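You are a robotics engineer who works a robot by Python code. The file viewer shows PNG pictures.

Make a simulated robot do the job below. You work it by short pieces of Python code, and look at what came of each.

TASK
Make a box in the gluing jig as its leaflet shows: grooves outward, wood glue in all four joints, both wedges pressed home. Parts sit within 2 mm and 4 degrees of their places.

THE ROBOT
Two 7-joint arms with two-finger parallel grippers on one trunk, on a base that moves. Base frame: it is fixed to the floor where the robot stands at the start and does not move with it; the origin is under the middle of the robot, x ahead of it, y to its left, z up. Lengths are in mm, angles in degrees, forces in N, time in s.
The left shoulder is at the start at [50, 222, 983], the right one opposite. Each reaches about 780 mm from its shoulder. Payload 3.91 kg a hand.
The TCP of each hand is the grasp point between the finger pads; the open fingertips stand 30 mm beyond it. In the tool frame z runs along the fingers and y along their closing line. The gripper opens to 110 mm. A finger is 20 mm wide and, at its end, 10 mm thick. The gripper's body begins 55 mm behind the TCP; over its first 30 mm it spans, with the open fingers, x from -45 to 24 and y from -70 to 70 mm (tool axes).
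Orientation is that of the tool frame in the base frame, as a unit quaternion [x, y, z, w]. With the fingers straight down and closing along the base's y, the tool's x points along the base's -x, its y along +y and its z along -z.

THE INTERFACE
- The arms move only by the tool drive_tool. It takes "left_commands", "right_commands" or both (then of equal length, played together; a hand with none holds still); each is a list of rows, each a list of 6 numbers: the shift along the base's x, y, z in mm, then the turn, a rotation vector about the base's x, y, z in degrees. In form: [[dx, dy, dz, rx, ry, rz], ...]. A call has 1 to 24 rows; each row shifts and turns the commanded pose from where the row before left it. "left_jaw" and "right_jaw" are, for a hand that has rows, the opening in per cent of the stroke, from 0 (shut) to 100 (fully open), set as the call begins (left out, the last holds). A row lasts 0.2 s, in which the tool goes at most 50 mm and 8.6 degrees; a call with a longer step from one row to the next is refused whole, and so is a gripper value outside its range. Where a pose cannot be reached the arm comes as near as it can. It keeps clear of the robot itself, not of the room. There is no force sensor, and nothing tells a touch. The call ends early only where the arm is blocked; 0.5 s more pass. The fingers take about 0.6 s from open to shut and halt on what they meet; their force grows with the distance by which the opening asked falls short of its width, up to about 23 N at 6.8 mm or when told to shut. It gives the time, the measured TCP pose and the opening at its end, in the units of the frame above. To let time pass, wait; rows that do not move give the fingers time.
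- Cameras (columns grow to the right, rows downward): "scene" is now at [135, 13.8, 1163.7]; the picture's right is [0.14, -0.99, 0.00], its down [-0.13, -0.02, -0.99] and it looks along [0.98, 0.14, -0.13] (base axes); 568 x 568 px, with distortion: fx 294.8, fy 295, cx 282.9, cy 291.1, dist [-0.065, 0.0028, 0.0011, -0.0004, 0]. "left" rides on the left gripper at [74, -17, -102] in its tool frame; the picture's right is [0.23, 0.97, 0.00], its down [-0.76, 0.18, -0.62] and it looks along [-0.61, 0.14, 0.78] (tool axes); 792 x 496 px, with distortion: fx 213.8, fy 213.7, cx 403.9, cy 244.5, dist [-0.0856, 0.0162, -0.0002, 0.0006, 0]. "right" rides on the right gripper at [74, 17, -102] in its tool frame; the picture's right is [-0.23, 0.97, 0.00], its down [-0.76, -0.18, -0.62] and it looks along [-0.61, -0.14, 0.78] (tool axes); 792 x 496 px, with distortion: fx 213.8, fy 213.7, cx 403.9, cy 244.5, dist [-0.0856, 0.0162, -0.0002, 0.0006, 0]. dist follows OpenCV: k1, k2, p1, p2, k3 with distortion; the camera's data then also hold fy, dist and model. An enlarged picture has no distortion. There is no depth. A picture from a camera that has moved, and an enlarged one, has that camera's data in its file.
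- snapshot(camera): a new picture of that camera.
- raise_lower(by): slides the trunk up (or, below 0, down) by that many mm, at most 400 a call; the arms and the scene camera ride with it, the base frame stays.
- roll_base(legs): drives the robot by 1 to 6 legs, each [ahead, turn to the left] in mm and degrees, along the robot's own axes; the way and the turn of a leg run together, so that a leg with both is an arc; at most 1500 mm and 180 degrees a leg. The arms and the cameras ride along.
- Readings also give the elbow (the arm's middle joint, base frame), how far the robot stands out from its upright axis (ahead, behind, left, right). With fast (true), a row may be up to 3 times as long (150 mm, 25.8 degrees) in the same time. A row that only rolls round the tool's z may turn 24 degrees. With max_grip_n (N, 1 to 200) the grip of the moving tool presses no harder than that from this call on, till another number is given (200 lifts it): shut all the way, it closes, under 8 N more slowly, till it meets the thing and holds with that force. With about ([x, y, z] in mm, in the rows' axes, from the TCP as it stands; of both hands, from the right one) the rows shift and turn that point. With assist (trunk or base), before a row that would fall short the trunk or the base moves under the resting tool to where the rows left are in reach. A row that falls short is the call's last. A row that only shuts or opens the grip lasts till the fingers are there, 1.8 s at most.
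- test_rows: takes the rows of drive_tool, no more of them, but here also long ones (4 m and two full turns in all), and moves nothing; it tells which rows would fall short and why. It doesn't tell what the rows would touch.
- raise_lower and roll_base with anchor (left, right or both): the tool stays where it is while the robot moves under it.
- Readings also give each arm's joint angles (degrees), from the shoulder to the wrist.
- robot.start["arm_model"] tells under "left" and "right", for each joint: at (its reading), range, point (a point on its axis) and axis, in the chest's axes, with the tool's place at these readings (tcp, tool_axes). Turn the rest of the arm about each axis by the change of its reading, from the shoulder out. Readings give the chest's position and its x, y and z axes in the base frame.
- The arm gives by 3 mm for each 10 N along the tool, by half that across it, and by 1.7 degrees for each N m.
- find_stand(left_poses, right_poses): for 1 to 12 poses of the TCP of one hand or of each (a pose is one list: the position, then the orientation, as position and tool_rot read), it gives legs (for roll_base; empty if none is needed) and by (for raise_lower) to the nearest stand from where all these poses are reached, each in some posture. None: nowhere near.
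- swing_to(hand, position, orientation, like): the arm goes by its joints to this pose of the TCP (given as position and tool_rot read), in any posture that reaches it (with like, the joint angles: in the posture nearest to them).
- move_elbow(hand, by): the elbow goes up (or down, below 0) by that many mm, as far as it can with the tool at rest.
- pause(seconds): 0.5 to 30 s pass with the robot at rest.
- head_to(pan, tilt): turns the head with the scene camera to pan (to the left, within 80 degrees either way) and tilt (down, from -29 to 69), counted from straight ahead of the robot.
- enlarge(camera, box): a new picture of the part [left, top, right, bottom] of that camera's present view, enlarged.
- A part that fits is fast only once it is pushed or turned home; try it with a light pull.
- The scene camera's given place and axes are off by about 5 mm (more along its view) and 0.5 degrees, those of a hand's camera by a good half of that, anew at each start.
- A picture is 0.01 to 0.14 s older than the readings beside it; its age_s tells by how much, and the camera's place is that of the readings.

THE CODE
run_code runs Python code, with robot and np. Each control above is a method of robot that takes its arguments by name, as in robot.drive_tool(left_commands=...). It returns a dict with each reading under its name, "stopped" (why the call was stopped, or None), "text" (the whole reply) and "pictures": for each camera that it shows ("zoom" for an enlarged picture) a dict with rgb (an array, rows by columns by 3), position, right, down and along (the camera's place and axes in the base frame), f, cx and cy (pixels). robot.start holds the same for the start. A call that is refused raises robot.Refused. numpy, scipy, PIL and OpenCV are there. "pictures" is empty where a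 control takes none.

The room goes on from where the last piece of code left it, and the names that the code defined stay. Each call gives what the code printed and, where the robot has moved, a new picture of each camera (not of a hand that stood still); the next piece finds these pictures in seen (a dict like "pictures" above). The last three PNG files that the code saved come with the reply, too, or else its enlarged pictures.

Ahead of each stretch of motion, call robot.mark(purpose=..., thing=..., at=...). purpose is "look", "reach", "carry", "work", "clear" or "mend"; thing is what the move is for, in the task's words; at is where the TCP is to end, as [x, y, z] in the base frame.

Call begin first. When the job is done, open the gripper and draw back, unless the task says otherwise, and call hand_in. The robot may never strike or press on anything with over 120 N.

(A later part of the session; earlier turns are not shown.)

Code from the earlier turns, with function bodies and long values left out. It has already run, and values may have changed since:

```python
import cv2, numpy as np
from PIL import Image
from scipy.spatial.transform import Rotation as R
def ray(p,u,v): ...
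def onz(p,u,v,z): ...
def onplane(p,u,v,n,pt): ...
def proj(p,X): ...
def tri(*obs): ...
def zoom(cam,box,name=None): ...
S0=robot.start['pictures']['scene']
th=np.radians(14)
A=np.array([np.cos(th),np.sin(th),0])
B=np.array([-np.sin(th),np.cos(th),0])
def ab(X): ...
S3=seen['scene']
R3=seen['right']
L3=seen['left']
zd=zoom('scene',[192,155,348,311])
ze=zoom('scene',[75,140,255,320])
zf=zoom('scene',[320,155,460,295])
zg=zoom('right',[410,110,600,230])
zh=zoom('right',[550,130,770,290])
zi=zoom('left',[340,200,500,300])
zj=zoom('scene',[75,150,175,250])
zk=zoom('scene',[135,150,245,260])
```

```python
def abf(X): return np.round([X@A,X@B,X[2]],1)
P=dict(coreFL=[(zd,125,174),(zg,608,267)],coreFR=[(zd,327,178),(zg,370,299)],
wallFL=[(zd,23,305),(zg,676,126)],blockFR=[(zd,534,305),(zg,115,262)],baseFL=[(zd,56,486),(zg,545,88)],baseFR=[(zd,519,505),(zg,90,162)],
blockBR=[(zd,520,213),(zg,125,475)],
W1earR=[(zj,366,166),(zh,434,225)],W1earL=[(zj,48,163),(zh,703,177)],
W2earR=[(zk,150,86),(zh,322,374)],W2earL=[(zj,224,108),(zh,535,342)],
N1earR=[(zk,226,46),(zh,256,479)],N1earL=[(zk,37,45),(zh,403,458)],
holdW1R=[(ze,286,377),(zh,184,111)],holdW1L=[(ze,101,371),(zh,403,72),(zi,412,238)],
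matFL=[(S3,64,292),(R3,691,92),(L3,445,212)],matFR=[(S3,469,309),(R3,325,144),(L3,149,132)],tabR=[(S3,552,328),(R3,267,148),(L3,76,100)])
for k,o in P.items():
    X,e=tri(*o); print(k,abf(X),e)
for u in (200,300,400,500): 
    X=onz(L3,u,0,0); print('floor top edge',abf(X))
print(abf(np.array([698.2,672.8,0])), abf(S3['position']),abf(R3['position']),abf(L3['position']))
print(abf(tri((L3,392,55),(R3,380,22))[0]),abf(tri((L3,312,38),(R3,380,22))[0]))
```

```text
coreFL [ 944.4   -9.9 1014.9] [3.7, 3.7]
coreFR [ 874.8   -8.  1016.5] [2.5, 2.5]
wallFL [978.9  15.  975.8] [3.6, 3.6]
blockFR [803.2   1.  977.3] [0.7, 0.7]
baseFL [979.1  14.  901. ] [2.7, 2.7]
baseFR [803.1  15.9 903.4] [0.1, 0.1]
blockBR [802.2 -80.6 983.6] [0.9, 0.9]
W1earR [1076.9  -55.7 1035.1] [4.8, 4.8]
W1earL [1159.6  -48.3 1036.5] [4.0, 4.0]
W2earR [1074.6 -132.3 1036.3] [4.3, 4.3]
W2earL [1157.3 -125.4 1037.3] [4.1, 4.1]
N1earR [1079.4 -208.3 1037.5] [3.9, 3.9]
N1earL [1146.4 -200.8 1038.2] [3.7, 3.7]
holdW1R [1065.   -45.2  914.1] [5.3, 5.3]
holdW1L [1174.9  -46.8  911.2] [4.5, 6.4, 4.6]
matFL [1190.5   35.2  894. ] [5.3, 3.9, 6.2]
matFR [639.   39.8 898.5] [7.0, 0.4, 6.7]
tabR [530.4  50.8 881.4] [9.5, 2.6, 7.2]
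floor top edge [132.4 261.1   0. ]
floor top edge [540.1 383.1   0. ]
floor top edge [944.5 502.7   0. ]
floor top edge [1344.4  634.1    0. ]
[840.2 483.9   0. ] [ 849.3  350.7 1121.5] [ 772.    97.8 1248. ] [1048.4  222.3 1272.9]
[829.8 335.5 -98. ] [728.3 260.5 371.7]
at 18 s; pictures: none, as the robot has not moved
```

```python
from scipy.optimize import least_squares
AM=robot.start['arm_model']
Z=np.array([0,0,1.])
def W(a,b,z): return a*A+b*B+z*Z
def fk(h,q,cp,cR):
    m=AM[h]; Rm=np.eye(3); t=np.zeros(3); pts=[];axs=[]
    for i in range(7):
        p=np.array(m['point'][i]);ax=np.array(m['axis'][i]);ax=ax/np.linalg.norm(ax)
        pts.append(Rm@p+t); axs.append(Rm@ax)
        Ri=R.from_rotvec(ax*np.radians(q[i]-m['at'][i])).as_matrix()
        t=Rm@(p-Ri@p)+t; Rm=Rm@Ri
    tcp=Rm@np.array(m['tcp'])+t; Rt=Rm@np.array(m['tool_axes']).T
    return cp+cR@tcp, cR@Rt, np.array(pts)@cR.T+cp, np.array(axs)@cR.T
def rotv(M): return R.from_matrix(M).as_rotvec()
def ik(h,pos,Rt,cp,cR,q0,it=60,center=0.0):
    rg=np.array(AM[h]['range']); q=np.array(q0,float); mid=rg.mean(1); half=(rg[:,1]-rg[:,0])/2
    for k in range(it):
        p,Rc,pts,axs=fk(h,q,cp,cR)
        e=np.r_[pos-p,200*rotv(Rt@Rc.T)]
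        J=np.vstack([np.cross(axs,p-pts).T,200*axs.T])
        Ji=J.T@np.linalg.inv(J@J.T+100*np.eye(6))
        dq=np.degrees(Ji@e)
        if center and k<it-8: dq+=(np.eye(7)-Ji@J)@(-center*((q-mid)/half)**5*20)
        dq*=min(1,15/max(1e-9,np.abs(dq).max()))
        q=np.clip(q+dq,rg[:,0]+1,rg[:,1]-1)
        if not center and np.linalg.norm(e)<0.05: break
    p,Rc,pts,axs=fk(h,q,cp,cR)
    return q,np.linalg.norm(np.r_[pos-p,200*rotv(Rt@Rc.T)]),pts
def Rtool(zd_,xd_):
    z_=np.array(zd_,float);z_/=np.linalg.norm(z_);x_=np.array(xd_,float);x_=x_-z_*(x_@z_);x_/=np.linalg.norm(x_)
    return np.stack([x_,np.cross(z_,x_),z_],1)
def chest(a,b,z,hd=-90):
    return W(a,b,z), R.from_euler('z',np.degrees(th)+hd,degrees=True).as_matrix()
cp=np.array([698.5,671.9,983.3]);cR=R.from_euler('z',-71.7,degrees=True).as_matrix()
ql=[159.3, 32.0, -119.4, 77.3, 142.5, -115.3, 42.0];qr=[139.5, 11.7, -109.2, 50.1, -47.2, 115.1, -140.1]
print(fk('left',ql,cp,cR)[:2]);print(fk('right',qr,cp,cR)[0])
pts=fk('left',ql,cp,cR)[2];print(np.linalg.norm(pts[3]-pts[1]),np.linalg.norm(pts[5]-pts[3]))
np.set_printoptions(precision=1,suppress=True,linewidth=170)
for zc_ in (1130,1235):
  cp,cR=chest(845,335,zc_)
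  print('chest',zc_)
  for n,pos,xd in [('Wf x-a',W(1118,-52,1030),-A),('Wf x+a',W(1118,-52,1030),A),('NL -a',W(1113,-208,1030),-A),('NL +a',W(1113,-208,1030),A),('NR -a',W(1000,-208,1030),-A),('jig +b',W(948,-44,1050),B),('jig -b',W(948,-44,1050),-B),('jigup +b',W(948,-44,1150),B),('N -a',W(910,-5,1050),-A),('N +a',W(910,-83,1050),A),('W2 +b',W(870,-44,1050),B),('W2 -b',W(870,-44,1050),-B)]:
    q,e,pts=ik('left',pos,Rtool(-Z,xd),cp,cR,ql,center=0.5); print(n,q,round(e,1),ab(pts[3]))
```

```text
(array([1002.234,  405.442, 1171.753]), array([[-0.315,  0.949, -0.   ],
       [ 0.949,  0.315,  0.001],
       [ 0.001,  0.   , -1.   ]]))
[ 734.09   207.412 1148.384]
298.27202622548555 288.63273841151164
chest 1130
Wf x-a [ 113.4   63.7 -100.2  114.   103.8  -95.8  140.2] 0.0 [1325.  146. 1186.]
Wf x+a [110.5  63.8 -96.6 114.  103.  -97.1 -39.5] 0.0 [1326.  145. 1180.]
NL -a [105.2  39.2 -98.6  69.8 100.7 -95.1 120.2] 0.0 [1240.   50. 1191.]
NL +a [104.3  39.3 -97.   69.8  99.6 -95.8 -59.7] 0.0 [1240.   49. 1188.]
NR -a [105.5  25.8 -99.1  68.9 103.8 -92.9 132.3] 0.0 [1179.   18. 1201.]
jig +b [113.6  34.8 -96.  110.5 110.8 -90.4  74.7] 0.0 [1221.   50. 1231.]
jig -b [ 163.    -7.9 -146.   109.   163.   -52.7  171. ] 199.0 [1015.  184. 1406.]
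jigup +b [125.3  31.8 -93.5  99.7 122.3 -99.6  69.8] 0.0 [1207.   69. 1281.]
N -a [ 131.5   25.7 -112.3  115.2  123.5  -74.3  167.3] 0.0 [1180.   73. 1307.]
N +a [111.1  25.5 -95.6  97.8 109.3 -91.  -18.4] 0.0 [1177.   26. 1228.]
W2 +b [112.5  20.3 -94.6 102.2 111.3 -88.9  80.9] 0.0 [1152.   20. 1238.]
W2 -b [ 158.5  -17.4 -146.    95.6  163.   -61.   171. ] 202.5 [ 968.  167. 1385.]
chest 1235
Wf x-a [ 92.1  65.5 -95.5 116.8  89.2 -86.4 141.3] 0.0 [1330.  144. 1238.]
Wf x+a [ 90.7  65.5 -93.8 116.8  88.8 -87.  -38.7] 0.0 [1330.  144. 1235.]
NL -a [ 90.9  40.9 -94.5  72.7  91.8 -86.5 121.7] 0.0 [1247.   47. 1237.]
NL +a [ 90.   41.  -92.9  72.7  90.8 -87.2 -58.3] 0.0 [1247.   47. 1234.]
NR -a [ 92.   27.3 -96.4  71.9  93.4 -85.3 134.3] 0.0 [1186.   12. 1242.]
jig +b [ 98.9  35.6 -99.1 114.6  95.  -83.5  78.2] 0.0 [1224.   34. 1271.]
jig -b [ 151.5  -12.4 -146.   117.2  163.   -29.7  171. ] 223.6 [ 992.  133. 1480.]
jigup +b [113.   34.9 -96.2 110.9 110.1 -90.   74.9] 0.0 [1221.   49. 1333.]
N -a [ 125.5   19.4 -125.9  119.5  112.4  -56.7  171. ] 5.4 [1151.   45. 1392.]
N +a [ 97.1  26.4 -97.7 101.9  95.4 -84.3 -15.2] 0.0 [1182.   11. 1267.]
W2 +b [ 99.1  20.4 -99.  106.2  96.7 -82.1  84.7] 0.0 [1153.    2. 1277.]
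W2 -b [ 148.3  -22.  -146.   103.3  163.   -39.5  171. ] 221.0 [ 945.  128. 1457.]
at 18 s; pictures: none, as the robot has not moved
```

```python
def hdir(az,pitch): # az: degrees from -b (forward) toward +a (left); pitch down
    f=-B*np.cos(np.radians(az))+A*np.sin(np.radians(az))
    return f*np.cos(np.radians(pitch))-Z*np.sin(np.radians(pitch))
def path_ik(h,poses,cp,cR,q0,n=10,center=0.3,verbose=True):
    q=np.array(q0,float); p0,R0_=fk(h,q,cp,cR)[:2]; out=[]
    for name,p1,R1 in poses:
        rv=rotv(R1@R0_.T); worst=0; zmax=0
        for s in np.linspace(0,1,n+1)[1:]:
            q,e,pts=ik(h,p0+(p1-p0)*s,R.from_rotvec(rv*s).as_matrix()@R0_,cp,cR,q,it=20,center=center); worst=max(worst,e); zmax=max(zmax,pts[3][2])
        if verbose: print(name.ljust(10),q,round(worst,1),'elbow',ab(pts[3]),'wrist',ab(pts[5]))
        p0,R0_=p1,R1; out.append(q)
    return out
def rollz(Rt,deg): return Rt@R.from_euler('z',deg,degrees=True).as_matrix()
for zc_ in (1150,1235):
  cp,cR=chest(845,335,zc_); print('chest',zc_)
  q0=ik('right',W(740,50,1148),Rtool(-Z,B),cp,cR,qr,center=0.3)[0];print(q0)
  Rg=Rtool(hdir(50,15),Z); Rh=Rtool(hdir(45,20),Z)
  for sg in (1,-1):
    path_ik('right',[('pre',W(723,-206,955)-Rg[:,2]*90,Rg),('grasp',W(723,-206,955),Rg),('lift',W(723,-190,1100),Rg),('roll',W(850,-50,1200),rollz(Rh,sg*90)),('glue',W(900,-30,1220),rollz(Rh,sg*170))],cp,cR,q0)
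  path_ik('right',[('board',W(728,-42,1000),Rtool(-Z,B)),('jig',W(855,-42,1020),Rtool(-Z,B)),('wedge',W(830,-215,1000),Rtool(-Z,B)),('wedge2',W(890,-215,1000),Rtool(-Z,A))],cp,cR,q0)
  q0=ik('left',W(1118,-52,1030),Rtool(-Z,-A),cp,cR,ql,center=0.5)[0]
  for az in (-45,-70,-90):
    f=hdir(az,0); path_ik('left',[('glue1',W(1000,-10,1120),Rtool(f,np.cross(-Z,f)))],cp,cR,q0)
  q0=ik('left',W(1118,-52,1030),Rtool(-Z,A),cp,cR,ql,center=0.5)[0]
  for az in (-45,-70,-90):
    f=hdir(az,0); path_ik('left',[('glue2',W(1000,-10,1120),Rtool(f,np.cross(Z,f)))],cp,cR,q0)
```

```text
chest 1150
[130.2  37.7 -91.7 121.1 -50.9  93.2 -96. ]
pre        [ 56.8  72.2 -75.9 113.1 -35.1   8.8 -73.1] 0.0 elbow [ 345.  191. 1094.] wrist [ 516.  -32. 1028.]
grasp      [ 66.9  55.3 -87.7 101.2 -47.4   2.6 -59.6] 0.0 elbow [ 390.  114. 1078.] wrist [ 582.  -88. 1004.]
lift       [ 116.9   57.1 -123.5  112.4  -33.8    0.3  -46.7] 0.0 elbow [ 382.  123. 1220.] wrist [ 582.  -72. 1149.]
roll       [108.5  42.1 -79.5 135.5  54.7 -56.3 -21.7] 0.0 elbow [ 438.   64. 1228.] wrist [ 724.   76. 1265.]
glue       [100.7  26.4 -66.9 131.6  52.7 -72.5  57.8] 0.0 elbow [ 507.   16. 1209.] wrist [ 774.   96. 1285.]
pre        [ 56.8  72.2 -75.9 113.1 -35.1   8.8 -73.1] 0.0 elbow [ 345.  191. 1094.] wrist [ 516.  -32. 1028.]
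grasp      [ 66.9  55.3 -87.7 101.2 -47.4   2.6 -59.6] 0.0 elbow [ 390.  114. 1078.] wrist [ 582.  -88. 1004.]
lift       [ 116.9   57.1 -123.5  112.4  -33.8    0.3  -46.7] 0.0 elbow [ 382.  123. 1220.] wrist [ 582.  -72. 1149.]
roll       [ 163.8   26.4 -135.5  135.5   21.6  -21.6 -139.4] 0.0 elbow [ 503.  195. 1408.] wrist [ 724.   76. 1265.]
glue       [ 169.     6.2 -137.8  132.5   -2.4  -18.3 -171. ] 73.3 elbow [ 604.  214. 1439.] wrist [ 774.   80. 1248.]
board      [ 106.3   38.1 -100.7  115.7  -78.6   84.1 -104.2] 0.0 elbow [ 455.   47. 1216.] wrist [ 728.  -42. 1190.]
jig        [108.2  13.7 -98.5 100.5 -73.2  83.  -95.6] 0.0 elbow [ 572.    5. 1239.] wrist [ 855.  -42. 1210.]
wedge      [  98.5    3.1  -98.4   52.6  -78.5   89.  -131.2] 0.0 elbow [ 626.  -10. 1191.] wrist [ 830. -215. 1190.]
wedge2     [ 97.1 -10.2 -97.3  36.7 -79.   90.5 -43.5] 0.0 elbow [ 695.   -3. 1183.] wrist [ 890. -215. 1190.]
glue1      [ 129.6  102.6 -137.   143.    10.6   -9.6  158.3] 100.6 elbow [1361.  315. 1106.] wrist [1176.   94. 1110.]
glue1      [ 105.6   91.7 -112.4  134.8  163.   -26.9   -9.7] 77.9 elbow [1365.  273. 1145.] wrist [1182.   51. 1121.]
glue1      [ 38.   77.6 -39.2 121.4 163.  -51.3   6. ] 21.4 elbow [1355.  226. 1099.] wrist [1190.  -10. 1120.]
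glue2      [ 110.7   99.7 -119.6  143.   -15.9   -9.8    6.2] 100.9 elbow [1363.  312. 1129.] wrist [1176.   93. 1112.]
glue2      [ 136.8   93.5 -142.7  136.1  163.   -25.2 -171. ] 32.1 elbow [1365.  277. 1135.] wrist [1180.   56. 1121.]
glue2      [  28.4   74.   -27.3  121.6  162.   -52.3 -168.6] 19.4 elbow [1351.  226. 1079.] wrist [1190.  -10. 1120.]
chest 1235
[120.8  38.5 -97.3 130.4 -63.7  84.1 -91. ]
pre        [ 33.2  63.7 -60.2 103.6 -23.5  12.2 -97.8] 0.0 elbow [ 364.  196. 1117.] wrist [ 516.  -32. 1028.]
grasp      [ 42.2  47.5 -66.9  90.6 -41.7   9.5 -81.8] 0.0 elbow [ 416.  135. 1081.] wrist [ 582.  -88. 1004.]
lift       [  90.5   58.9 -107.4  109.8  -36.3   -2.   -58.9] 0.0 elbow [ 378.  115. 1231.] wrist [ 582.  -72. 1149.]
roll       [ 84.3  41.4 -76.5 140.9  34.1 -61.  -23.6] 0.0 elbow [ 440.   50. 1216.] wrist [ 724.   76. 1265.]
glue       [ 75.4  23.3 -65.  138.1  32.6 -78.8  50.7] 0.0 elbow [ 522.   11. 1173.] wrist [ 774.   96. 1285.]
pre        [ 33.2  63.7 -60.2 103.6 -23.5  12.2 -97.8] 0.0 elbow [ 364.  196. 1117.] wrist [ 516.  -32. 1028.]
grasp      [ 42.2  47.5 -66.9  90.6 -41.7   9.5 -81.8] 0.0 elbow [ 416.  135. 1081.] wrist [ 582.  -88. 1004.]
lift       [  90.5   58.9 -107.4  109.8  -36.3   -2.   -58.9] 0.0 elbow [ 378.  115. 1231.] wrist [ 582.  -72. 1149.]
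roll       [ 140.3   29.4 -130.6  140.9   11.1  -40.7 -146. ] 0.0 elbow [ 490.  104. 1432.] wrist [ 724.   76. 1265.]
glue       [ 169.    -5.5 -141.2  138.2   -7.6  -39.5 -168.2] 5.4 elbow [ 664.  213. 1522.] wrist [ 774.   96. 1282.]
board      [  93.    37.8 -102.5  115.5  -92.4   79.4 -102.3] 0.0 elbow [ 456.   38. 1244.] wrist [ 728.  -42. 1190.]
jig        [  95.5   13.4 -100.6  101.4  -86.5   79.8  -92.8] 0.0 elbow [ 573.   -8. 1260.] wrist [ 855.  -42. 1210.]
wedge      [  88.5    3.1  -97.7   52.4  -86.4   82.9 -130.8] 0.0 elbow [ 627.  -13. 1224.] wrist [ 830. -215. 1190.]
wedge2     [ 86.8 -10.2 -95.5  36.4 -87.9  84.5 -43.3] 0.0 elbow [ 695.   -4. 1217.] wrist [ 890. -215. 1190.]
glue1      [ 138.4  113.3 -146.   143.   -17.3   -3.9  164.9] 142.5 elbow [1345.  344. 1143.] wrist [1187.  105. 1177.]
glue1      [ 62.3  86.9 -88.3 127.5 163.  -32.3 -38. ] 128.4 elbow [1363.  253. 1219.] wrist [1191.   44. 1118.]
glue1      [ 21.3  71.6 -35.2 117.2 161.3 -53.5  -4. ] 14.8 elbow [1346.  232. 1143.] wrist [1190.  -10. 1120.]
glue2      [ 60.4  89.6 -96.  143.  -77.3 -25.   49.3] 61.9 elbow [1365.  267. 1222.] wrist [1145.  114. 1113.]
glue2      [ 101.    89.9 -127.4  133.1  163.   -22.4 -171. ] 100.3 elbow [1365.  267. 1226.] wrist [1182.   66. 1127.]
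glue2      [   4.6   47.9   -4.1  117.2  133.7  -67.6 -159.1] 11.4 elbow [1287.  249. 1037.] wrist [1190.  -10. 1120.]
at 18 s; pictures: none, as the robot has not moved
```

```python
def margin(h,q):
    rg=np.array(AM[h]['range']); return np.minimum(q-rg[:,0],rg[:,1]-q).min()
cp,cR=chest(845,345,1200)
q1=ik('left',W(1118,-52,1080),Rtool(-Z,-A),cp,cR,ql,center=0.5)[0]
q2=ik('left',W(1118,-130,1080),Rtool(-Z,A),cp,cR,ql,center=0.5)[0]
for a_,b_ in [(960,-50),(960,-110),(900,-50),(900,0)]:
  for az in (-50,-75):
    for pit in (0,20):
      f=hdir(az,pit); f0=hdir(az,0)
      print(a_,b_,az,pit)
      path_ik('left',[('g1',W(a_,b_,1130),Rtool(f,np.cross(-Z,f0)))],cp,cR,q1,n=8)
      path_ik('left',[('g2',W(a_,b_,1130),Rtool(f,np.cross(Z,f0)))],cp,cR,q2,n=8)
```

```text
960 -50 -50 0
g1         [ 27.   71.2 -40.5 140.3   7.4 -11.2 152.2] 7.8 elbow [1345.  232. 1111.] wrist [1106.   72. 1130.]
g2         [ 40.2  74.7 -55.2 140.3 -17.3 -11.7  -0.8] 0.0 elbow [1350.  226. 1135.] wrist [1106.   72. 1130.]
960 -50 -50 20
g1         [ 74.6  75.2 -74.9 141.2  55.1 -27.7 124.9] 0.0 elbow [1350.  202. 1180.] wrist [1097.   65. 1195.]
g2         [ 76.5  75.3 -77.  141.3  54.7 -27.2 -54.4] 0.0 elbow [1350.  202. 1182.] wrist [1097.   65. 1195.]
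960 -50 -75 0
g1         [ 31.8  66.4 -37.9 123.3 147.7 -30.2  15.5] 0.0 elbow [1335.  213. 1097.] wrist [1144.   -1. 1130.]
g2         [  20.6   57.   -21.8  123.3  129.7  -37.6 -149.5] 0.0 elbow [1313.  219. 1049.] wrist [1143.   -1. 1130.]
960 -50 -75 20
g1         [ 67.6  71.8 -65.9 125.  126.8 -34.9  46.2] 0.0 elbow [1344.  190. 1165.] wrist [1132.   -4. 1195.]
g2         [  60.8   70.7  -58.1  125.1  123.6  -36.9 -131.3] 0.0 elbow [1342.  190. 1153.] wrist [1132.   -4. 1195.]
960 -110 -50 0
g1         [ 43.   65.2 -52.3 127.7  29.7  -7.9 131.9] 0.0 elbow [1331.  191. 1107.] wrist [1106.   12. 1130.]
g2         [ 47.7  66.5 -57.7 127.7  13.8  -7.  -30.9] 0.0 elbow [1333.  189. 1118.] wrist [1106.   12. 1130.]
960 -110 -50 20
g1         [ 75.6  67.6 -74.9 128.2  65.7 -26.5 112.4] 0.0 elbow [1335.  166. 1172.] wrist [1097.    5. 1195.]
g2         [ 76.8  67.7 -76.2 128.2  65.5 -26.1 -67.2] 0.0 elbow [1335.  166. 1175.] wrist [1097.    5. 1195.]
960 -110 -75 0
g1         [ 37.3  54.3 -36.2 109.5 136.6 -39.4  23.8] 0.0 elbow [1302.  171. 1064.] wrist [1144.  -61. 1130.]
g2         [  30.1   46.4  -23.8  109.6  123.7  -46.6 -147.2] 0.0 elbow [1277.  173. 1027.] wrist [1143.  -61. 1130.]
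960 -110 -75 20
g1         [ 64.6  61.5 -59.8 111.  124.6 -42.6  44.5] 0.0 elbow [1321.  149. 1142.] wrist [1132.  -64. 1195.]
g2         [  58.6   59.5  -52.   111.   120.2  -45.7 -132.6] 0.0 elbow [1316.  148. 1125.] wrist [1132.  -64. 1195.]
900 -50 -50 0
g1         [ 33.5  54.7 -47.5 140.7  13.  -26.4 138.9] 18.1 elbow [1301.  182. 1054.] wrist [1046.   72. 1130.]
g2         [ 52.5  61.  -68.4 140.7  -8.4 -25.9 -13.1] 0.0 elbow [1319.  163. 1108.] wrist [1046.   72. 1130.]
900 -50 -50 20
g1         [ 66.8  58.5 -66.6 141.2  41.8 -42.9 135.7] 0.0 elbow [1311.  135. 1140.] wrist [1037.   65. 1195.]
g2         [ 76.7  60.2 -77.1 141.2  38.8 -39.4 -38. ] 0.0 elbow [1316.  133. 1166.] wrist [1037.   65. 1195.]
900 -50 -75 0
g1         [ 39.7  56.6 -46.7 125.4 125.3 -22.6  35.1] 0.0 elbow [1308.  172. 1073.] wrist [1084.   -1. 1130.]
g2         [  34.2   53.2  -39.6  125.4  117.5  -26.7 -138.9] 0.0 elbow [1298.  176. 1053.] wrist [1083.   -1. 1130.]
900 -50 -75 20
g1         [ 71.9  61.3 -70.5 126.6 107.  -30.1  66.9] 0.0 elbow [1319.  141. 1157.] wrist [1072.   -4. 1195.]
g2         [  68.2   60.6  -66.2  126.6  105.1  -32.  -112. ] 0.0 elbow [1317.  141. 1147.] wrist [1072.   -4. 1195.]
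900 0 -50 0
g1         [ 28.8  60.5 -49.2 143.   -0.5 -30.  150.1] 96.2 elbow [1319.  207. 1066.] wrist [1059.   90. 1111.]
g2         [ 53.1  66.4 -74.6 143.  -18.2 -32.1  -6. ] 76.1 elbow [1332.  182. 1122.] wrist [1059.   88. 1114.]
900 0 -50 20
g1         [ 65.1  62.8 -66.2 143.   36.1 -47.2 143.2] 77.3 elbow [1324.  154. 1143.] wrist [1051.   72. 1190.]
g2         [ 76.9  64.5 -78.2 143.   32.9 -44.1 -30.4] 78.4 elbow [1327.  152. 1171.] wrist [1051.   72. 1192.]
900 0 -75 0
g1         [ 36.   63.6 -47.7 136.1 123.6 -15.7  36.6] 0.0 elbow [1327.  199. 1090.] wrist [1084.   49. 1130.]
g2         [  31.    61.3  -41.8  136.1  116.9  -18.6 -137.6] 0.0 elbow [1322.  203. 1075.] wrist [1083.   49. 1130.]
900 0 -75 20
g1         [ 75.4  67.3 -75.4 137.7  99.1 -25.5  77.2] 0.0 elbow [1334.  165. 1171.] wrist [1073.   46. 1195.]
g2         [  72.    66.9  -71.6  137.7   98.1  -26.9 -102.3] 0.0 elbow [1334.  166. 1164.] wrist [1072.   46. 1195.]
at 18 s; pictures: none, as the robot has not moved
```

```python
robot.mark(purpose='reach',thing='gluing jig',at=[1000.6,404.1,1171.5])
r=robot.raise_lower(by=220,anchor='both')
print(r['text'])
```

```text
t: 21.6
left_position: [1001.2, 405.6, 1171.1]
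left_tool_rot: [0.585, 0.811, 0.0, 0.0]
left_gripper_width: 110.0
left_joint angles: [150.3, 46.8, -129.4, 117.5, 127.7, -83.1, 54.3]
left_elbow: [1157.3, 647.9, 1384.1]
right_position: [733.9, 207.1, 1147.6]
right_tool_rot: [0.586, 0.81, 0.001, 0.0]
right_gripper_width: 109.9
right_joint angles: [127.6, 26.1, -116.7, 91.3, -56.7, 82.6, -125.0]
right_elbow: [466.0, 305.0, 1361.7]
trunk travel left (down, up): [-445.0, 37.0]
robot x, y, heading: [698.2, 672.9, -71.6]
stands out: [499.0, 293.0, 500.0, 408.0]
chest position: [697.1, 671.6, 1202.9]
chest axes: [[0.3134, -0.9496, 0.0], [0.9496, 0.3134, 0.0], [0.0, 0.0, 1.0]]
head pan, tilt: [0.0, 32.9]
at 22 s; pictures: scene
```

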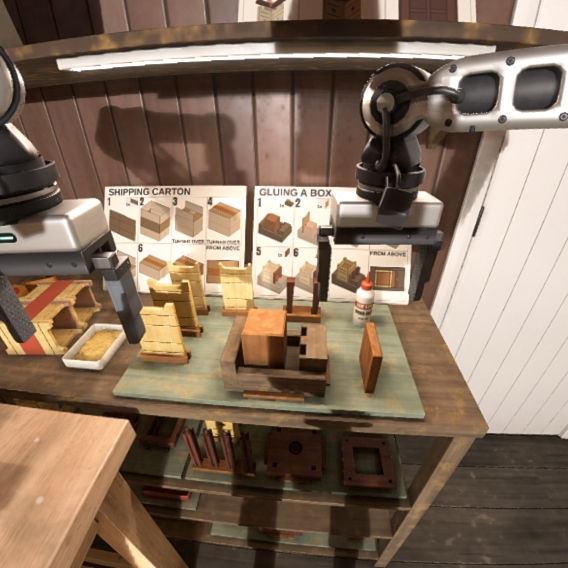

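```python
S4=seen['scene']
print(abf(S4['position']))
for o in [[(S4,57,68),(S0,288,183)],[(S4,495,50),(S0,322,100)],[(S4,57,60),(S0,285,182)]]:
    X,e=tri(*o);print(abf(X),e)
for b_ in (-100,-130):
    print(abf(onplane(S4,280,41,B,B*b_)),abf(onplane(S4,280,22,B,B*b_)),abf(onplane(S4,280,57,B,B*(b_-30))))
ya=zoom('scene',[215,295,335,415]);yb=zoom('scene',[275,265,395,385]);yc=zoom('scene',[135,255,260,380])
```

```text
[ 849.5  351.  1341.6]
[1227.6 -146.8 1406.8] [3.3, 3.3]
[ 613.8 -128.  1409.3] [6.1, 6.1]
[1216.1 -135.  1411.5] [0.6, 0.6]
[ 886.6 -100.  1412.6] [ 886.5 -100.  1431.9] [ 889.2 -130.  1399.5]
[ 889.1 -130.  1417.3] [ 889.  -130.  1437.9] [ 891.7 -160.  1403.1]
at 22 s; pictures: 037_zoom.png, 038_zoom.png, 039_zoom.png
```

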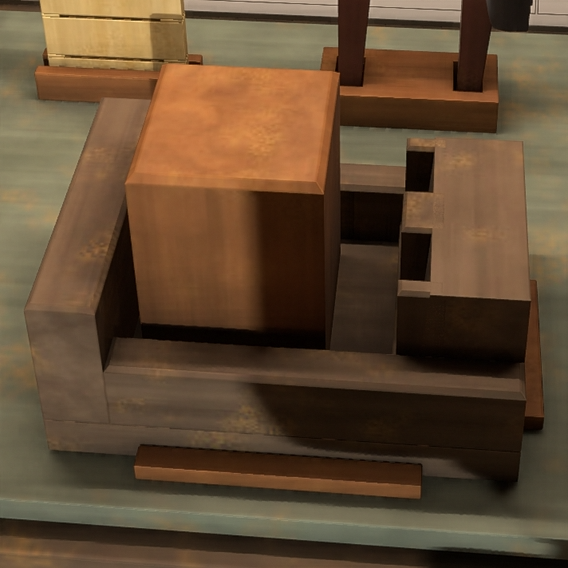

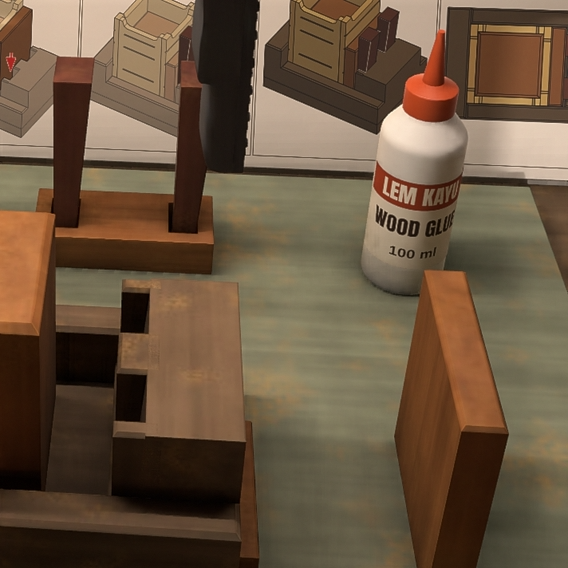

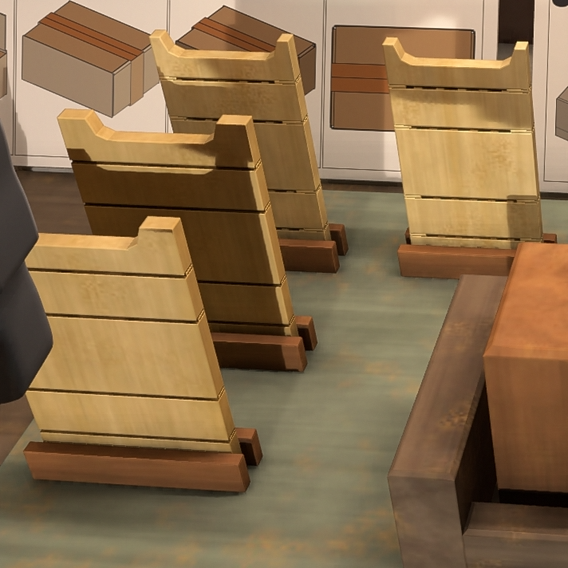

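```python
robot.mark(purpose='reach',thing='gluing jig',at=[1030,270,1171])
r=robot.roll_base(legs=[[135,-4.3]],anchor='right')
print(r['stopped'])
r=robot.head_to(pan=6,tilt=48)
print(r['text'])
```

```text
None
t: 26.2
left_position: [1017.6, 254.3, 1171.7]
left_tool_rot: [0.615, 0.788, -0.001, -0.001]
left_gripper_width: 110.0
left_joint angles: [150.2, 46.8, -129.2, 117.2, 127.8, -83.3, 54.3]
left_elbow: [1189.5, 484.0, 1380.3]
right_position: [734.4, 208.8, 1147.6]
right_tool_rot: [0.589, 0.808, -0.001, 0.0]
right_gripper_width: 109.9
right_joint angles: [136.5, 29.6, -111.8, 117.9, -52.5, 77.0, -108.0]
right_elbow: [451.0, 222.7, 1391.5]
trunk travel left (down, up): [-444.0, 38.0]
robot x, y, heading: [737.0, 542.4, -76.2]
stands out: [397.0, 293.0, 500.0, 419.0]
chest position: [735.2, 542.6, 1201.7]
chest axes: [[0.24, -0.9708, 0.0], [0.9708, 0.24, 0.0], [0.0, 0.0, 1.0]]
head pan, tilt: [6.1, 48.0]
at 26 s; pictures: scene, left
```

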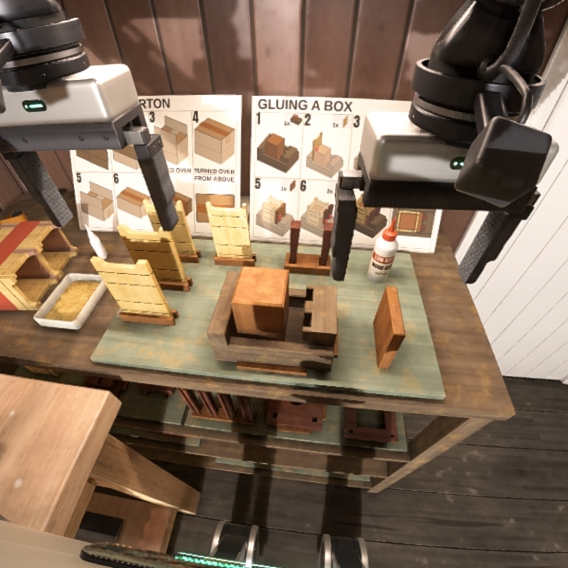

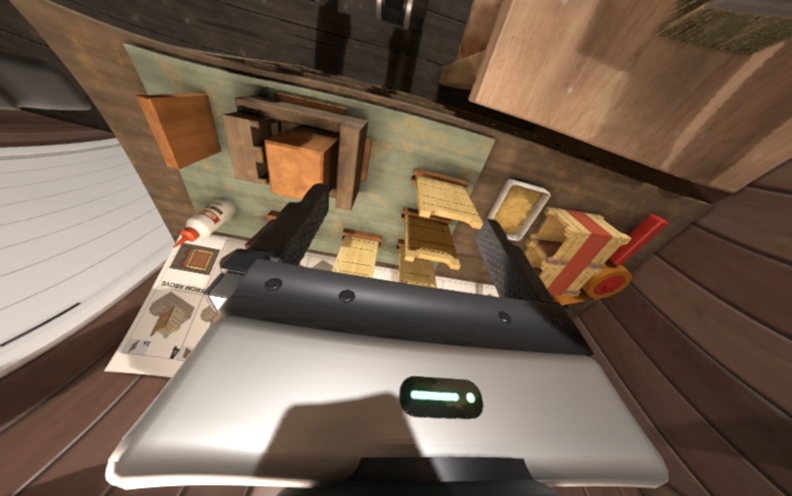

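```python
S5=seen['scene'];L5=seen['left'];R5=robot.snapshot(camera='right')['pictures']['right']
st5=r
s_jig=zoom('scene',[203,250,343,390]);l_jig=zoom('left',[215,90,385,215]);r_jig=zoom('right',[410,110,600,230])
for p in (s_jig,l_jig,r_jig): print(abf(p['position']),p['f'])
```

```text
[ 852.8  228.5 1318.1] 1182.8
[1031.4   74.7 1273.9] 753.4
[ 773.3  100.2 1249.1] 799.5
at 26 s; pictures: 044_zoom.png, 045_zoom.png, 046_zoom.png
```

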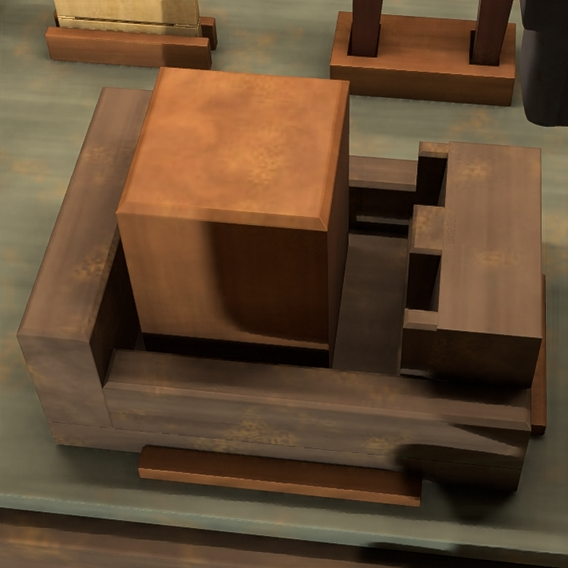

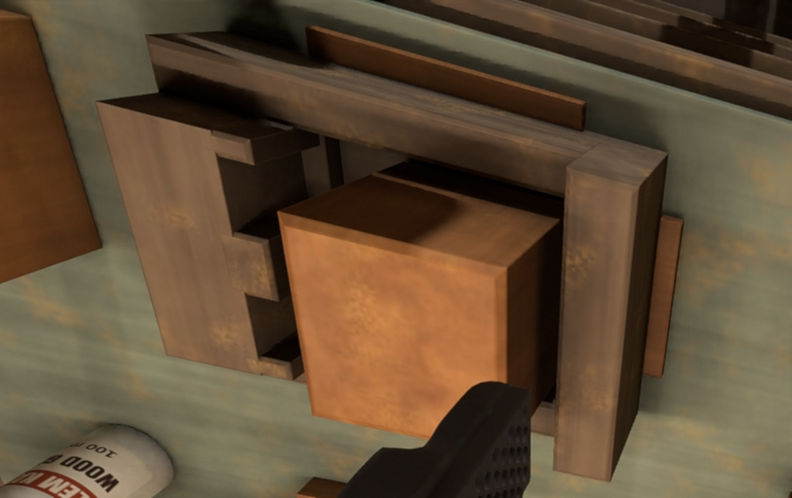

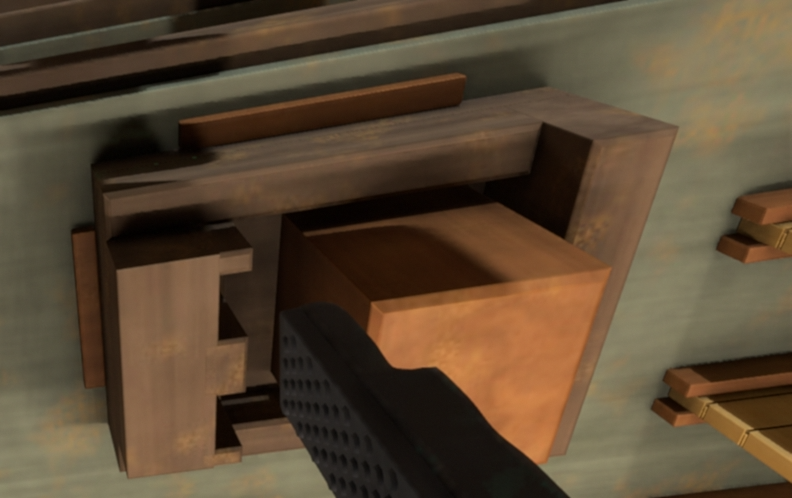

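```python
s_W=zoom('scene',[85,215,205,335]);s_N=zoom('scene',[138,180,262,304]);l_W=zoom('left',[330,160,510,290])
```

```text
at 26 s; pictures: 047_zoom.png, 048_zoom.png, 049_zoom.png
```

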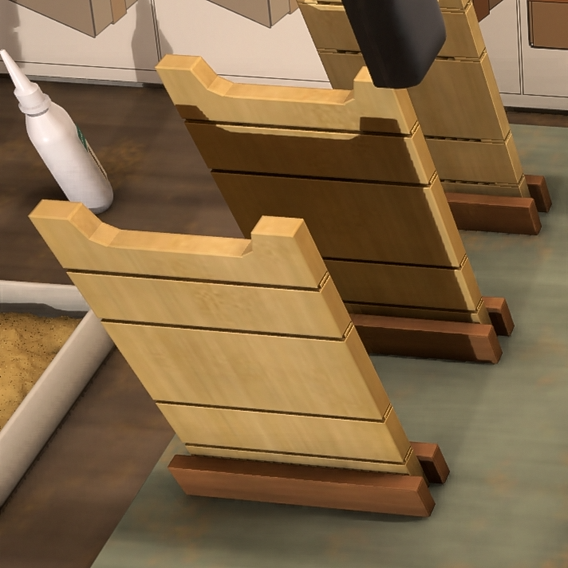

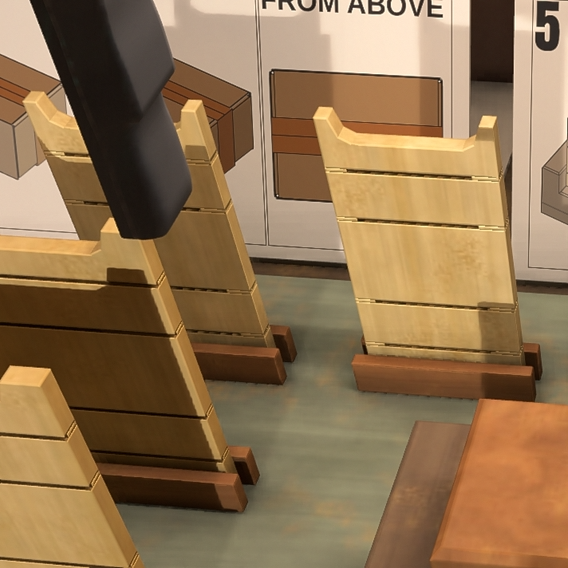

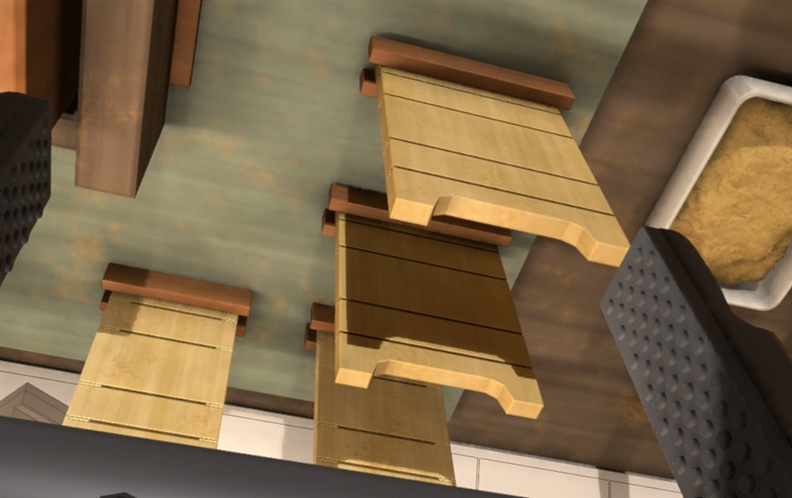

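```python
s_wd=zoom('scene',[262,205,357,300]);s_b=zoom('scene',[305,218,460,373]);l_b=zoom('left',[110,80,330,260])
```

```text
at 26 s; pictures: 050_zoom.png, 051_zoom.png, 052_zoom.png
```

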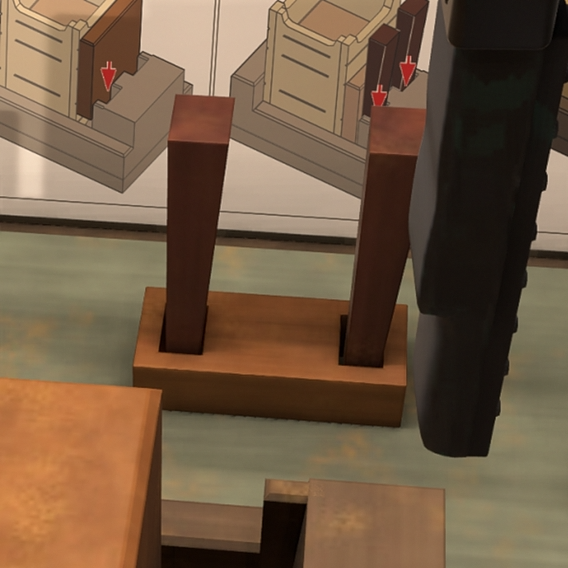

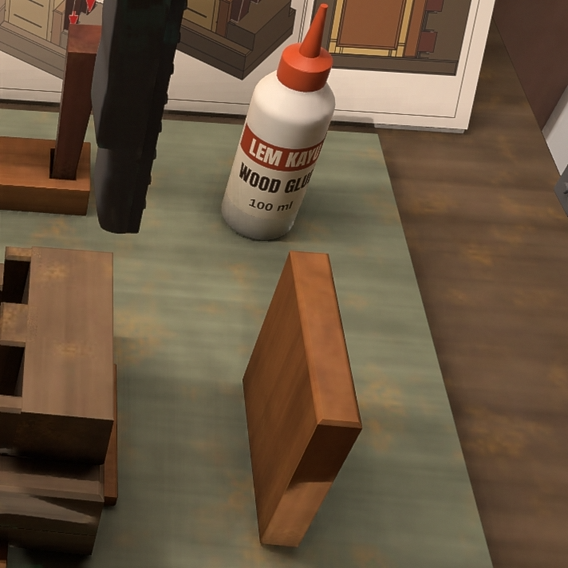

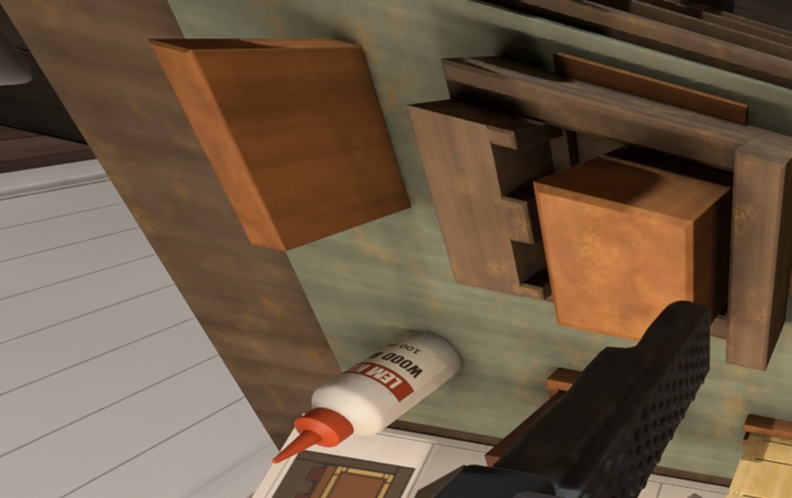

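```python
CAM={'scene':np.zeros(6),'left':np.zeros(6),'right':np.zeros(6)}
def corr(p,cam,e=None,extra=None):
    e=CAM[cam] if e is None else e
    M=np.stack([p['right'],p['down'],p['along']],1).astype(float)
    U,_,Vt=np.linalg.svd(M);M=U@Vt
    q=dict(p); pos=np.array(p['position'])+M@e[:3]; M2=M@R.from_rotvec(np.radians(e[3:])).as_matrix()
    if extra is not None:
        pos=pos+extra[:3]; M2=R.from_rotvec(np.radians(extra[3:])).as_matrix()@M2
    q['position']=pos;q['right'],q['down'],q['along']=M2.T; return q
par=dict(ja=910,jb=-43,jy=0,cu=35,cv=35,cl=1015,wo=69,wi=44,hv=58,wt=978,wl=975,bo=-107,bv=43,bt=980,mz=898,
 ww=43,nw=35,t2=4,sz=1038,Wa_a=1118,Wa_b=-52,Wa_y=0,Wb_a=1116,Wb_b=-130,Wb_y=0,Na_a=1000,Na_b=-205,Na_y=0,Nb_a=1113,Nb_b=-205,Nb_y=0,
 Pa=728,Pb=-42,Py=0,pt=7,pw=43,pz=985,Ba=723,Bb=-206,Bz=1040)
def loc(a,b,y,u,v,z):
    c,s=np.cos(np.radians(y)),np.sin(np.radians(y)); return W(a+c*u-s*v,b+s*u+c*v,z)
def model(P):
    J=lambda u,v,z: loc(P['ja'],P['jb'],P['jy'],u,v,z)
    m=dict(cFL=J(P['cu'],P['cv'],P['cl']),cFR=J(-P['cu'],P['cv'],P['cl']),cBR=J(-P['cu'],-P['cv'],P['cl']),cBL=J(P['cu'],-P['cv'],P['cl']),
      wOF=J(P['wo'],P['hv'],P['wt']),wOB=J(P['wo'],-P['hv'],P['wt']),wIF=J(P['wi'],P['hv'],P['wl']),wIB=J(P['wi'],-P['hv'],P['wl']),
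      bFL=J(P['wo'],P['hv'],P['mz']),bFR=J(P['bo'],P['hv'],P['mz']),kOF=J(P['bo'],P['bv'],P['bt']),kOB=J(P['bo'],-P['bv'],P['bt']))
    for n,w in (('Wa','ww'),('Wb','ww'),('Na','nw'),('Nb','nw')):
        for s1,n1 in ((1,'L'),(-1,'R')):
            for s2,n2 in ((1,'F'),(-1,'B')):
                m[n+n2+n1]=loc(P[n+'_a'],P[n+'_b'],P[n+'_y'],s1*P[w],s2*P['t2'],P['sz'])
    for s1,n1 in ((1,'L'),(-1,'R')):
        for s2,n2 in ((1,'F'),(-1,'B')):
            m['Pt'+n2+n1]=loc(P['Pa'],P['Pb'],P['Py'],s1*P['pt'],s2*P['pw'],P['pz'])
            m['Pb'+n2+n1]=loc(P['Pa'],P['Pb'],P['Py'],s1*P['pt'],s2*P['pw'],P['mz']+1.5)
    m['tip']=W(P['Ba'],P['Bb'],P['Bz'])
    return m
OBS=[(s_jig,'scene','s5',dict(cFL=(117,212),cFR=(328,231),cBR=(349,81),wOF=(17,334),wOB=(103,87),wIF=(90,346),bFL=(56,444),bFR=(517,491),kOF=(541,337),kOB=(541,148))),
(l_jig,'left','l5',dict(cFR=(278,212),cFL=(508,268),cBR=(313,415),wOF=(639,185),wOB=(611,481),wIF=(566,167),wIB=(554,469),bFL=(668,153),kOF=(96,101),kOB=(167,355))),
(r_jig,'right','r5',dict(cFR=(371,302),cFL=(611,268),wOF=(678,127),wOB=(565,455),bFL=(548,87),bFR=(92,164),kOF=(117,268),kOB=(128,477))),
(ya,'scene','s4',dict(cFL=(126,183),cFR=(324,194),cBR=(340,73),wOF=(24,311),wOB=(104,98),wIF=(96,315),bFL=(49,449),bFR=(518,482),kOF=(530,300),kOB=(523,140))),
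(zd,'scene','s3',dict(cFL=(125,174),cFR=(327,178),wOF=(23,305),kOF=(535,294),kOB=(520,213),bFL=(56,486),bFR=(519,505))),
(s_W,'scene','s5',dict(WaFL=(28,216),WaBL=(42,199),WaFR=(294,237),WaBR=(303,218),WbFL=(156,68),WbBL=(166,54))),
(s_N,'scene','s5',dict(NaFL=(313,119),NaBL=(319,107),NaFR=(494,128),NaBR=(497,117),NbFL=(23,101),NbBL=(31,91),NbFR=(195,112),NbBR=(202,100))),
(l_W,'left','l5',dict(WaFR=(396,198),WaBR=(389,217),WaFL=(630,248),WaBL=(619,267),WbFR=(340,368),WbBR=(335,382),WbFL=(543,405),WbBL=(537,419))),
(yc,'scene','s4',dict(WaFR=(176,229),WaBR=(182,217),WbFL=(57,119),WbBL=(65,109),WbFR=(247,125),WbBR=(252,115),NbFL=(149,36),NbFR=(290,41),NaFL=(383,44),NaFR=(528,48))),
(zh,'right','r3',dict(WaFR=(447,205),WaBR=(434,225),WaFL=(703,177),WbFR=(331,360),WbBR=(322,374),WbFL=(535,342),NbBR=(256,479),NbFL=(403,458))),
(zj,'scene','s3',dict(WaFR=(366,166),WaFL=(48,163),WbFL=(224,108))),
(zk,'scene','s3',dict(WbFR=(150,86),NbFR=(226,46),NbFL=(37,45),NaFL=(354,45),NaFR=(552,45))),
(s_b,'scene','s5',dict(PtFL=(317,425),PtFR=(362,429),PtBL=(289,253),PtBR=(329,255),PbFL=(260,543),PbBL=(243,380),tip=(324,5))),
(l_b,'left','l5',dict(PtFL=(194,51),PtFR=(149,40),PtBL=(286,251),PbFL=(361,46),PbBL=(410,205),tip=(274,461))),
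(yb,'scene','s4',dict(PtFL=(461,432),PtFR=(508,433),PtBL=(423,272),PtBR=(465,273),PbBL=(394,436),tip=(441,31))),
(zf,'scene','s3',dict(PtFL=(317,294),PtFR=(369,295),PbFL=(265,543),PbBL=(219,433),tip=(264,33))),
]
def bundle(OBS,par,fixed=(),extra_res=None,verbose=True):
    keys=[k for k in par if k not in fixed]; shots=sorted({o[2] for o in OBS}); cams=list(CAM)
    def unpack(x):
        P=dict(par); P.update(zip(keys,x)); i=len(keys)
        C={c:x[i+6*k:i+6*k+6] for k,c in enumerate(cams)}; i+=18
        S={s:x[i+6*k:i+6*k+6] for k,s in enumerate(shots)}; return P,C,S
    def res(x,show=False):
        P,C,S=unpack(x); m=model(P); out=[]
        for p,cam,sh,d in OBS:
            q=corr(p,cam,C[cam],S[sh]); e=proj(q,[m[k] for k in d])-np.array(list(d.values())); out.append(e.ravel()/1.2)
            if show: print(sh,{k:tuple(np.round(v,1).tolist()) for k,v in zip(d,e) if np.abs(v).max()>2.2},round(float(np.sqrt((e**2).mean())),2))
        for c in cams: out.append(C[c]/(np.array([3,3,5,.3,.3,.3])*(1 if c=='scene' else .6)))
        for s in shots: out.append(S[s]/np.array([.5,.5,.5,.05,.05,.05]))
        if extra_res: out.append(extra_res(P,C,S))
        return np.concatenate(out)
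    x0=np.r_[[par[k] for k in keys],np.concatenate([CAM[c] for c in cams]),np.zeros(6*len(shots))]
    s=least_squares(res,x0,loss='soft_l1',f_scale=1.5); P,C,S=unpack(s.x)
    if verbose:
        res(s.x,True); sd=np.sqrt(np.diag(np.linalg.pinv(s.jac.T@s.jac)))
        print({k:(round(float(P[k]),1),round(float(d),1)) for k,d in zip(keys,sd)}); print({c:np.round(C[c],2).tolist() for c in C}); print({c:np.round(S[c],2).tolist() for c in S})
    return P,C,S
P1,C1,SH1=bundle(OBS,par)
```

```text
s5 {} 0.8
l5 {} 0.6
r5 {} 0.65
s4 {} 0.73
s3 {} 0.42
s5 {} 0.94
s5 {} 0.54
l5 {} 0.77
s4 {'WaFR': (-2.2, 0.1)} 0.94
r3 {} 1.1
s3 {} 0.68
s3 {} 0.73
s5 {} 0.56
l5 {} 0.81
s4 {} 0.54
s3 {} 1.06
{'ja': (915.9, 1.4), 'jb': (-48.1, 1.7), 'jy': (-0.6, 0.1), 'cu': (35.4, 0.2), 'cv': (35.3, 0.2), 'cl': (1009.7, 1.8), 'wo': (69.9, 0.3), 'wi': (44.1, 0.3), 'hv': (61.7, 0.3), 'wt': (970.9, 1.8), 'wl': (970.0, 1.9), 'bo': (-109.5, 0.4), 'bv': (44.3, 0.2), 'bt': (972.7, 1.8), 'mz': (895.3, 1.9), 'ww': (44.0, 0.2), 'nw': (36.0, 0.2), 't2': (4.0, 0.1), 'sz': (1034.6, 1.8), 'Wa_a': (1125.3, 1.7), 'Wa_b': (-55.5, 1.8), 'Wa_y': (-0.7, 0.2), 'Wb_a': (1124.8, 1.7), 'Wb_b': (-135.3, 1.9), 'Wb_y': (-0.9, 0.3), 'Na_a': (1003.6, 1.6), 'Na_b': (-213.6, 2.0), 'Na_y': (-0.2, 0.6), 'Nb_a': (1123.6, 1.8), 'Nb_b': (-215.1, 2.0), 'Nb_y': (-1.1, 0.5), 'Pa': (726.8, 1.6), 'Pb': (-40.8, 1.8), 'Py': (-0.5, 0.2), 'pt': (7.9, 0.1), 'pw': (43.2, 0.2), 'pz': (988.1, 1.8), 'Ba': (715.3, 1.8), 'Bb': (-200.2, 2.2), 'Bz': (1032.7, 1.9)}
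{'scene': [0.17, 5.03, 4.1, -0.07, -0.6, 0.34], 'left': [-1.03, -0.84, -1.18, -0.0, -0.01, 0.04], 'right': [1.43, 3.06, -5.97, 0.06, 0.03, 0.05]}
{'l5': [-0.1, 0.03, -0.01, 0.0, -0.0, -0.0], 'r3': [-0.13, -0.26, 0.31, -0.01, -0.01, -0.01], 'r5': [0.24, 0.2, -0.11, 0.01, 0.01, 0.01], 's3': [0.11, 0.11, 0.01, 0.01, -0.0, -0.01], 's4': [-0.11, 0.17, -0.1, 0.02, -0.0, 0.01], 's5': [-0.0, -0.27, -0.07, -0.03, -0.01, 0.01]}
at 26 s; pictures: none, as the robot has not moved
```

```python
from PIL import ImageDraw
CAM.update(C1); par=P1
def pose(r,h): return np.array(r[h+'_position'],float), R.from_quat(r[h+'_tool_rot']).as_matrix()
def overlay(p,cam,segs,name,pts=(),scale=1,extra=None):
    q=corr(p,cam,None,extra); im=Image.fromarray(p['rgb']); 
    if scale!=1: im=im.resize((im.width*scale,im.height*scale),Image.BICUBIC)
    d=ImageDraw.Draw(im)
    for s in segs:
        s=np.array(s); s=np.linspace(s[0],s[1],8); 
        if ((s-q['position'])@q['along']).min()<5: continue
        uv=(proj(q,s)+.5)*scale-.5; d.line([tuple(x) for x in uv],fill=(0,255,255),width=1)
    for X in pts:
        u,v=(proj(q,X)[0]+.5)*scale-.5; d.ellipse([u-2,v-2,u+2,v+2],outline=(255,0,255))
    im.save(name)
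def boxsegs(c,Rm,lo,hi):
    V={(i,j,k):c+Rm@np.array([(lo,hi)[i][0],(lo,hi)[j][1],(lo,hi)[k][2]]) for i in(0,1) for j in(0,1) for k in (0,1)}
    return [(V[a],V[b]) for a in V for b in V if a<b and sum(abs(x-y) for x,y in zip(a,b))==1]
def fingersegs(p,Rt,w):
    return boxsegs(p,Rt,(-10,w/2,-15),(10,w/2+10,30))+boxsegs(p,Rt,(-10,-w/2-10,-15),(10,-w/2,30))
pl,Rl=pose(st5,'left');pr,Rr=pose(st5,'right')
lf1=zoom('left',[240,170,372,270]);lf2=zoom('left',[440,205,572,305])
overlay(lf1,'left',fingersegs(pl,Rl,110),'o1.png');overlay(lf2,'left',fingersegs(pl,Rl,110),'o2.png')
sf=zoom('scene',[0,120,200,260]);overlay(sf,'scene',fingersegs(pl,Rl,110),'o3.png',scale=2)
```

```text
at 26 s; pictures: o1.png, o2.png, o3.png
```

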